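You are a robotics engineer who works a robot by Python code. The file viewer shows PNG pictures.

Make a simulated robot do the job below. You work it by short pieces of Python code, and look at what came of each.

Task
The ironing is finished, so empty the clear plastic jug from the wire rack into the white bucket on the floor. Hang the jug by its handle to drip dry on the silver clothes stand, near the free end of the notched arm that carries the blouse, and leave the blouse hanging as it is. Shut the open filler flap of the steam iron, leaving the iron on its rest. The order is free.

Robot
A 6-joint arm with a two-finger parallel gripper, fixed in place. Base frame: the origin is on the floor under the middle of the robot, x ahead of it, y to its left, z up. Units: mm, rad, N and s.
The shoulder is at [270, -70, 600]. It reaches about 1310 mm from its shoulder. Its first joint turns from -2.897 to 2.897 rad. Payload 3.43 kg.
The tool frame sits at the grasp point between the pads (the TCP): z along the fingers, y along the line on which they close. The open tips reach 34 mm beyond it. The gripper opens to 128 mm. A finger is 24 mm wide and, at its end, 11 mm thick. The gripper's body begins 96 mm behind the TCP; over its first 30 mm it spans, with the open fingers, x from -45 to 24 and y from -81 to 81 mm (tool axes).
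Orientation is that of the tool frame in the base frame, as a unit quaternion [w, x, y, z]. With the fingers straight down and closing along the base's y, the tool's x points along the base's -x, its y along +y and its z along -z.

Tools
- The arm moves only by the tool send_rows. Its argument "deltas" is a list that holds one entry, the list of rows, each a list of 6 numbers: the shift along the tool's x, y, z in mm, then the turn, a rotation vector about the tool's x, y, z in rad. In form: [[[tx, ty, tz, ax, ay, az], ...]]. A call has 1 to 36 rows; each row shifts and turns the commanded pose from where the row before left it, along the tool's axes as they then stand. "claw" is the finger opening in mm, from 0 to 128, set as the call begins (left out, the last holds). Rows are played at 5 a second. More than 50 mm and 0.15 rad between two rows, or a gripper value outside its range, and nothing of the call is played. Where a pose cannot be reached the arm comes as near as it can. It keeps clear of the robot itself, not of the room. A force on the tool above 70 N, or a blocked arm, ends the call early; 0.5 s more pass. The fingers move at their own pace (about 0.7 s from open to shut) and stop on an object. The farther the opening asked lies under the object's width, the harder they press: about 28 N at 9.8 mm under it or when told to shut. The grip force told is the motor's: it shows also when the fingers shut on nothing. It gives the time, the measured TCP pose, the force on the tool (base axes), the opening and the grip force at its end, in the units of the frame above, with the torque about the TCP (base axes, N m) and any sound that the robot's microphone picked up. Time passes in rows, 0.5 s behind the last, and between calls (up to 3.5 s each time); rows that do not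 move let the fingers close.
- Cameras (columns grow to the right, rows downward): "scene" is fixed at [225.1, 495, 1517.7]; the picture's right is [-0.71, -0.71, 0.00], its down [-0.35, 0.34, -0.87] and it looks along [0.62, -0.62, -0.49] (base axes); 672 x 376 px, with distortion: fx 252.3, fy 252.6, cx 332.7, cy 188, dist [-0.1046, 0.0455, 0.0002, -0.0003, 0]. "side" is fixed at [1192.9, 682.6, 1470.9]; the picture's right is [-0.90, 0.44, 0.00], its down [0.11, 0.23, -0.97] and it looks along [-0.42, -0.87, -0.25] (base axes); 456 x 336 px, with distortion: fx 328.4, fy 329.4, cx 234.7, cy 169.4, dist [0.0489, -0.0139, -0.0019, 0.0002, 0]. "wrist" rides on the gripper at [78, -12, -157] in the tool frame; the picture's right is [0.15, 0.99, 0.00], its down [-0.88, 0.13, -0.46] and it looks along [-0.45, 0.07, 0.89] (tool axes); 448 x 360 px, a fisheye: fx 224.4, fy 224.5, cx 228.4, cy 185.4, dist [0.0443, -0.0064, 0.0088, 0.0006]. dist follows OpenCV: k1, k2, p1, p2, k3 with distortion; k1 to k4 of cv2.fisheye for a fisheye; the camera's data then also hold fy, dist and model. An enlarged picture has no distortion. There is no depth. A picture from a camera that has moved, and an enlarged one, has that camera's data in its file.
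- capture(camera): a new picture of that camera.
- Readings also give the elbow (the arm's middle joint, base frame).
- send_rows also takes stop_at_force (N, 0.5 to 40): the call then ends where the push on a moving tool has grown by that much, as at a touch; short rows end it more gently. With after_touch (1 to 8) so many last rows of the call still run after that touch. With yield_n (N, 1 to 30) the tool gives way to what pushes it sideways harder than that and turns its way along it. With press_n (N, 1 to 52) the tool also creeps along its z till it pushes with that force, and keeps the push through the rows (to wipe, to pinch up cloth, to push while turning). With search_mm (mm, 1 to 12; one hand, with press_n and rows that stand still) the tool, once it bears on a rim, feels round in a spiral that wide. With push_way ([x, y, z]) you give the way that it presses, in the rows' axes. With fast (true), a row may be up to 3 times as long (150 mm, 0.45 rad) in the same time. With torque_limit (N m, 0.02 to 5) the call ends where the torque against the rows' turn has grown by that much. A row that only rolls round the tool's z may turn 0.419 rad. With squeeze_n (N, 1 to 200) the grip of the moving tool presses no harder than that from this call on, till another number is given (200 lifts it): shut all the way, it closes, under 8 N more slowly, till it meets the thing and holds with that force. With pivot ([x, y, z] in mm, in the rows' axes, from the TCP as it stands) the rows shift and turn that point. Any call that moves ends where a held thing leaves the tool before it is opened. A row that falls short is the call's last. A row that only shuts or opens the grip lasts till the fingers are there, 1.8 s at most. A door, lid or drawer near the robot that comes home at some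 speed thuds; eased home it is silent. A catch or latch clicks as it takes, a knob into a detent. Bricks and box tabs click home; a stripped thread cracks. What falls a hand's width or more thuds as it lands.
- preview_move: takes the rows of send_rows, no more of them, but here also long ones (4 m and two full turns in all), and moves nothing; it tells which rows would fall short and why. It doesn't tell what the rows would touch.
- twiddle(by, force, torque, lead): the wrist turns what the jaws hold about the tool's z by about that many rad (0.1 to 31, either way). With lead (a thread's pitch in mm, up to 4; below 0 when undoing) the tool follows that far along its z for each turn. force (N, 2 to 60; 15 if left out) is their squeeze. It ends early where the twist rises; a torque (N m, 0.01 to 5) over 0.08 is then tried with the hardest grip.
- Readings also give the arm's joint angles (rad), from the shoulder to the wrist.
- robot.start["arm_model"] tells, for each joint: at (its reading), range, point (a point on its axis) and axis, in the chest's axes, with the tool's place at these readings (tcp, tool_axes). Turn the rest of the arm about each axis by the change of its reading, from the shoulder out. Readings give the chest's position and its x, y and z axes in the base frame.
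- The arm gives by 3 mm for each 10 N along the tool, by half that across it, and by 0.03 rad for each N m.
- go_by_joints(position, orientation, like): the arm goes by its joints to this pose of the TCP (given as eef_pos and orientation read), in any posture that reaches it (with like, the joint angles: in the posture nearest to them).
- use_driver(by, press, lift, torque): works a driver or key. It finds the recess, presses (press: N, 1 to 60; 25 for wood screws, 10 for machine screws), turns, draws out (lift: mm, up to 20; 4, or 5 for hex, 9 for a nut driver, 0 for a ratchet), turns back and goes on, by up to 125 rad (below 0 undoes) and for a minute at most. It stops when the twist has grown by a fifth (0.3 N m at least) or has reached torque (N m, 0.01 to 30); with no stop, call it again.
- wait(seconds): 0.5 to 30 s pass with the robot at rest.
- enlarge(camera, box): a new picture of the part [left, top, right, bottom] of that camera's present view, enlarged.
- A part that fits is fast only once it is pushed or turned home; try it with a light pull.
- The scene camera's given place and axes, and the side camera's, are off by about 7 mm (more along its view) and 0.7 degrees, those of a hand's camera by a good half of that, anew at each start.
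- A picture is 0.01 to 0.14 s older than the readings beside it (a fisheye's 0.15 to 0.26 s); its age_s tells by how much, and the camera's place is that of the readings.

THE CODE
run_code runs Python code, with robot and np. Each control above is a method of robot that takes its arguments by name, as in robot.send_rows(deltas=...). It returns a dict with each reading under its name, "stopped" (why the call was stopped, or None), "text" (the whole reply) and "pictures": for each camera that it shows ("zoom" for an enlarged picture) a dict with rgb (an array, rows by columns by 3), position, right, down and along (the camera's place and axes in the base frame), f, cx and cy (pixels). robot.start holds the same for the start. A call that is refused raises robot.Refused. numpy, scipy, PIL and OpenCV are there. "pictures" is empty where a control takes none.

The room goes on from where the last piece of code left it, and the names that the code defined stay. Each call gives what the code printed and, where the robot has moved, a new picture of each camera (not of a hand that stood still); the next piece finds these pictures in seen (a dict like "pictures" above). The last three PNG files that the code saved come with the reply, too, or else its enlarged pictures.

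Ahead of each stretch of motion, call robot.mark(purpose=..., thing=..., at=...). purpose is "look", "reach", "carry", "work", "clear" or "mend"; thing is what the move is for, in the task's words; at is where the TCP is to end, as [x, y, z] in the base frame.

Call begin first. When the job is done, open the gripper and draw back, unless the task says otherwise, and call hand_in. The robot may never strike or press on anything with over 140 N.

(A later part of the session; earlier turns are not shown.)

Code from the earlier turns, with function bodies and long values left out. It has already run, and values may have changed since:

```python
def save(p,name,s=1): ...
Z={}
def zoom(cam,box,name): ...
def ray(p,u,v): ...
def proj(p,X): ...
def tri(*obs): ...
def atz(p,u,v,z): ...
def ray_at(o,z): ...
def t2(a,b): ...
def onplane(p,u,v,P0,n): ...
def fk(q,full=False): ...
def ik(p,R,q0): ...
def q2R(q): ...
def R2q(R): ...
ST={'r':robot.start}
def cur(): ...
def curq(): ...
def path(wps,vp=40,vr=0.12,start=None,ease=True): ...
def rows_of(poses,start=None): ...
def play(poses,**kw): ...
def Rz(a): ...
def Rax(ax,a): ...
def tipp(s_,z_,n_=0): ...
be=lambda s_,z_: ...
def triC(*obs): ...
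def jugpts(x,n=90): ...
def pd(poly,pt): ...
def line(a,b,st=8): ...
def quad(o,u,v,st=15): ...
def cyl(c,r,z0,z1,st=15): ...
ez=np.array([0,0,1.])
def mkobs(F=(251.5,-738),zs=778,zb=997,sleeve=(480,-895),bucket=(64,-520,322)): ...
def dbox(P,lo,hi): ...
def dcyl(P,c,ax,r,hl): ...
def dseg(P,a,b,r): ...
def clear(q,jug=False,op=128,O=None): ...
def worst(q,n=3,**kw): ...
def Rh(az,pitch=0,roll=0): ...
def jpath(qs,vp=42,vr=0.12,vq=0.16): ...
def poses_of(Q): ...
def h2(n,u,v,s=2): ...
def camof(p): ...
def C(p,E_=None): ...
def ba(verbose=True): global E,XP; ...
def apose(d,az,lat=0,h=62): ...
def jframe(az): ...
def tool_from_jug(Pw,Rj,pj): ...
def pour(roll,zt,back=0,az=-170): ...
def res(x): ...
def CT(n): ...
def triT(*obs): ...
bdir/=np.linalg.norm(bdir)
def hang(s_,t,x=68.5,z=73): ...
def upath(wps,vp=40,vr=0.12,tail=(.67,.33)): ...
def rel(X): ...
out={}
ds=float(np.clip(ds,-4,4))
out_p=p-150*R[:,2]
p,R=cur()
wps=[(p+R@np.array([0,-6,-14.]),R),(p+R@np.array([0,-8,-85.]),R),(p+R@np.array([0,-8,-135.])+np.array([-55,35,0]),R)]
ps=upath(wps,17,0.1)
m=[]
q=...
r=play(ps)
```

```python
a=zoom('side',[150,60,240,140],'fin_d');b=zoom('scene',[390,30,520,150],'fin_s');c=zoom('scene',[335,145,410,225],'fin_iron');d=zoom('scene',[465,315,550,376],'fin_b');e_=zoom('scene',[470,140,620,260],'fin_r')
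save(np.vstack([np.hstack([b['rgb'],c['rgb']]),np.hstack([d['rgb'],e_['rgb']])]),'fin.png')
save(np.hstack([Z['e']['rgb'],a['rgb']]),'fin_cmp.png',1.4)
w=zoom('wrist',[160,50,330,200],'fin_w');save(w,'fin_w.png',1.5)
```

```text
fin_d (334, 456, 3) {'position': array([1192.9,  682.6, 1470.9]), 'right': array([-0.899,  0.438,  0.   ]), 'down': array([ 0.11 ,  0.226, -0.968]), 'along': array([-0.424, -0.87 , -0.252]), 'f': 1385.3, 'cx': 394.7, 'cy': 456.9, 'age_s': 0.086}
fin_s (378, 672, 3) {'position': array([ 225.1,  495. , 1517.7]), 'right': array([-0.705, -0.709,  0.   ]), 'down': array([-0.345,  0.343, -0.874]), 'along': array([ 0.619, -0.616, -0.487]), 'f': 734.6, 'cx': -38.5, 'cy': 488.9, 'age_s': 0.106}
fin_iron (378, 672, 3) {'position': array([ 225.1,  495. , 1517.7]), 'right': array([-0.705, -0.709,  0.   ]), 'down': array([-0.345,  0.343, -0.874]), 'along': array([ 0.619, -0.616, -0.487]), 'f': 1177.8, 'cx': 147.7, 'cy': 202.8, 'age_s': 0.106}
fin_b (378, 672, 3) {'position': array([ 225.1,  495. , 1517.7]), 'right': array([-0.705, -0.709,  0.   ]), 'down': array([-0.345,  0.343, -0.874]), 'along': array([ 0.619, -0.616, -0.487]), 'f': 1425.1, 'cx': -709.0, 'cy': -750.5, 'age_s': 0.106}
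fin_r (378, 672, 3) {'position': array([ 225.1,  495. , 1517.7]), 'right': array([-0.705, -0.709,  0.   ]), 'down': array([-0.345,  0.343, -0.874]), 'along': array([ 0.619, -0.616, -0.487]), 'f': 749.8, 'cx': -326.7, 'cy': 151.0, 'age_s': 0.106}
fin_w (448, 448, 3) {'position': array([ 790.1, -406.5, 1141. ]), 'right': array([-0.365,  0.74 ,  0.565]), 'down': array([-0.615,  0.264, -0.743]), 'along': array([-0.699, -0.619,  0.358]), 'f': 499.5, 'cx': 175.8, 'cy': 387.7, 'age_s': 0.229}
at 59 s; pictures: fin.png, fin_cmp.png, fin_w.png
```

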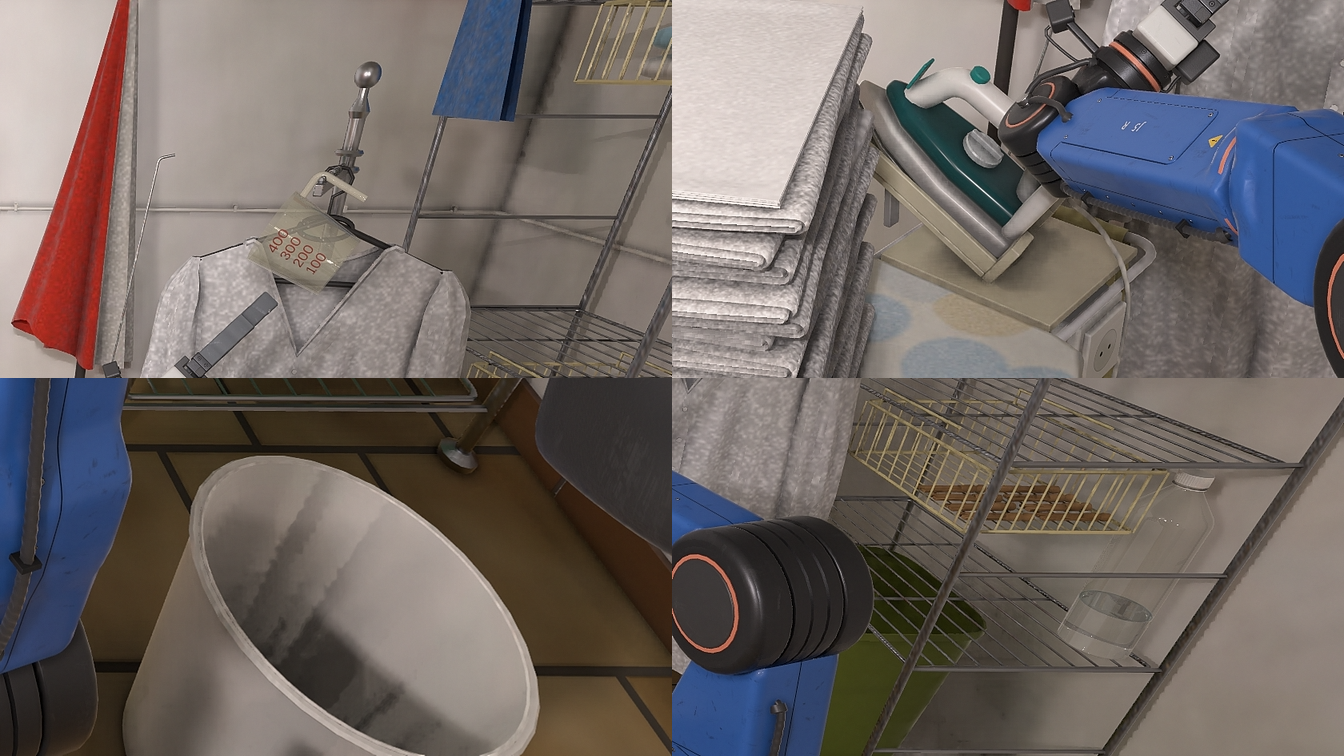

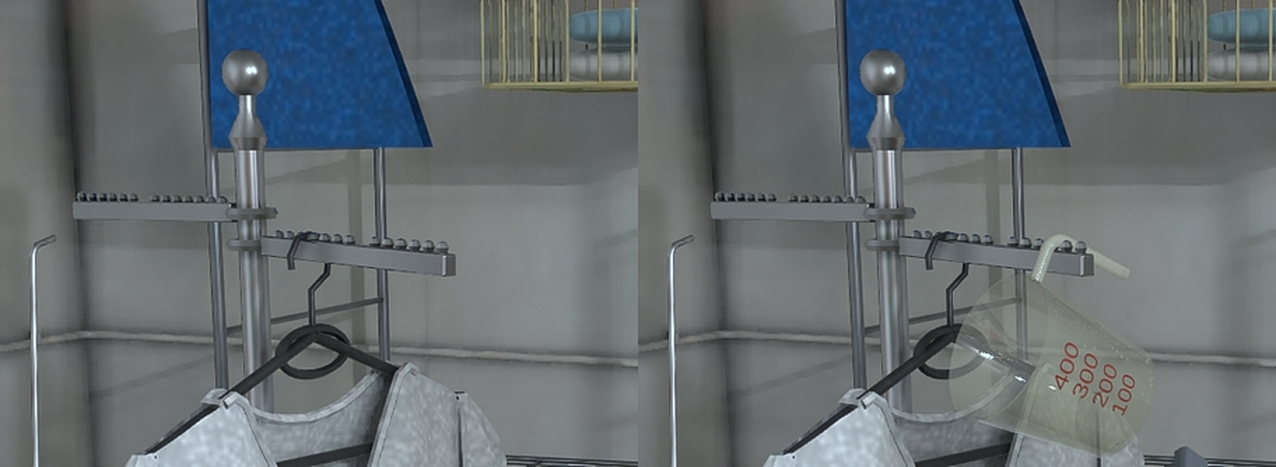

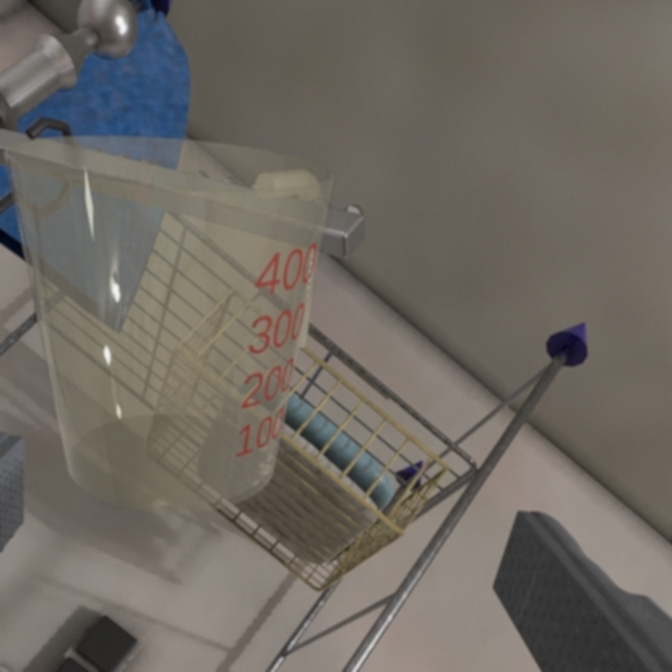

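```python
a=zoom('side',[180,90,240,140],'k1');r=robot.wait(seconds=2);print(r['text']);b=zoom('side',[180,90,240,140],'k2')
save(np.hstack([a['rgb'],b['rgb'],np.clip(np.abs(a['rgb'].astype(int)-b['rgb'])*4,0,255).astype(np.uint8)]),'k.png')
```

```text
k1 (334, 456, 3) {'position': array([1192.9,  682.6, 1470.9]), 'right': array([-0.899,  0.438,  0.   ]), 'down': array([ 0.11 ,  0.226, -0.968]), 'along': array([-0.424, -0.87 , -0.252]), 'f': 2210.6, 'cx': 393.8, 'cy': 530.6, 'age_s': 0.086}
time: 61.3
eef_pos: [668.7, -515.0, 1203.8]
orientation: [0.892, 0.324, -0.257, 0.181]
contact_force: [-0.3, 0.2, -0.8]
mean force: [0.01, 0.28, -0.04]
torque: [-0.01, 0.02, -0.03]
opening: 127.7
grasp_force: 0.1
joint angles: [0.517, 0.068, 0.0, 1.855, -2.267, 1.768, -1.97]
elbow: [346.3, -111.2, 1169.0]
chest position: [271.4, -1.0, 597.7]
chest axes: [[1.0, 0.0, -0.0015], [0.0, 1.0, 0.0014], [0.0015, -0.0014, 1.0]]
k2 (334, 456, 3) {'position': array([1192.9,  682.6, 1470.9]), 'right': array([-0.899,  0.438,  0.   ]), 'down': array([ 0.11 ,  0.226, -0.968]), 'along': array([-0.424, -0.87 , -0.252]), 'f': 2210.6, 'cx': 393.8, 'cy': 530.6, 'age_s': 0.116}
at 61 s; pictures: scene, wrist, side, k1.png, k2.png, k.png
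```

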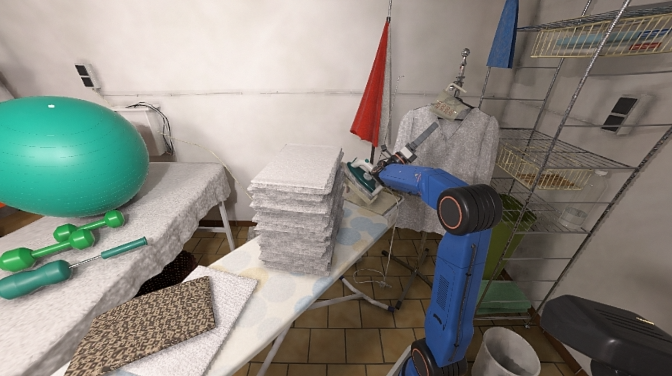

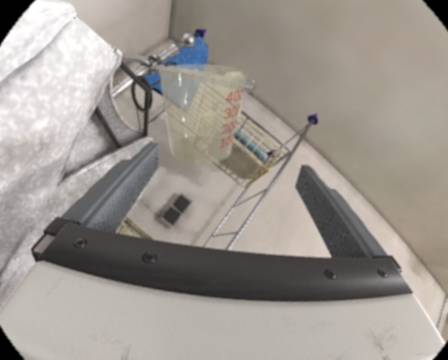

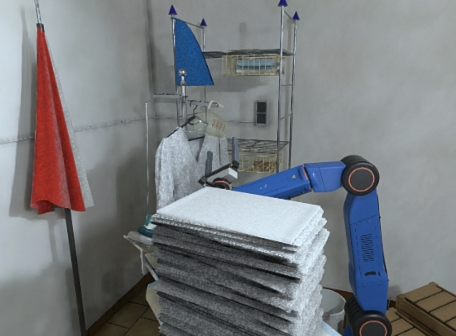

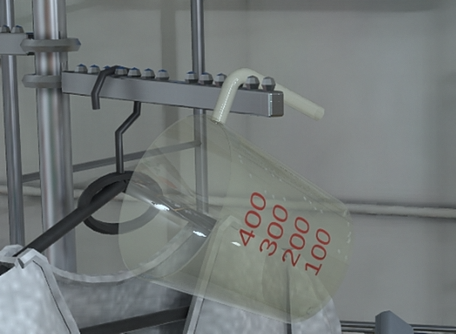

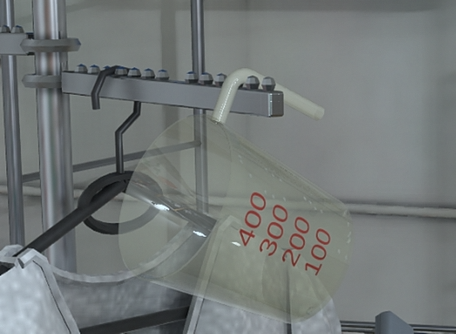

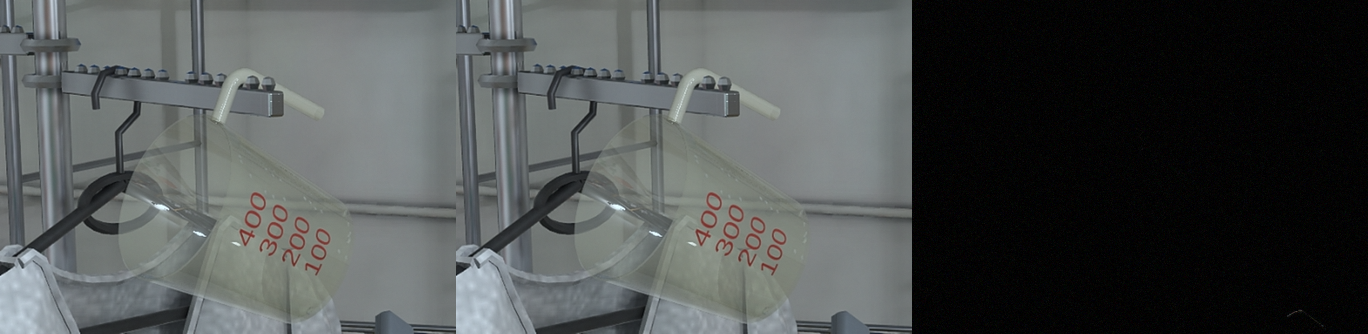

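Request:
hand_in()

```text
Handed in.
```

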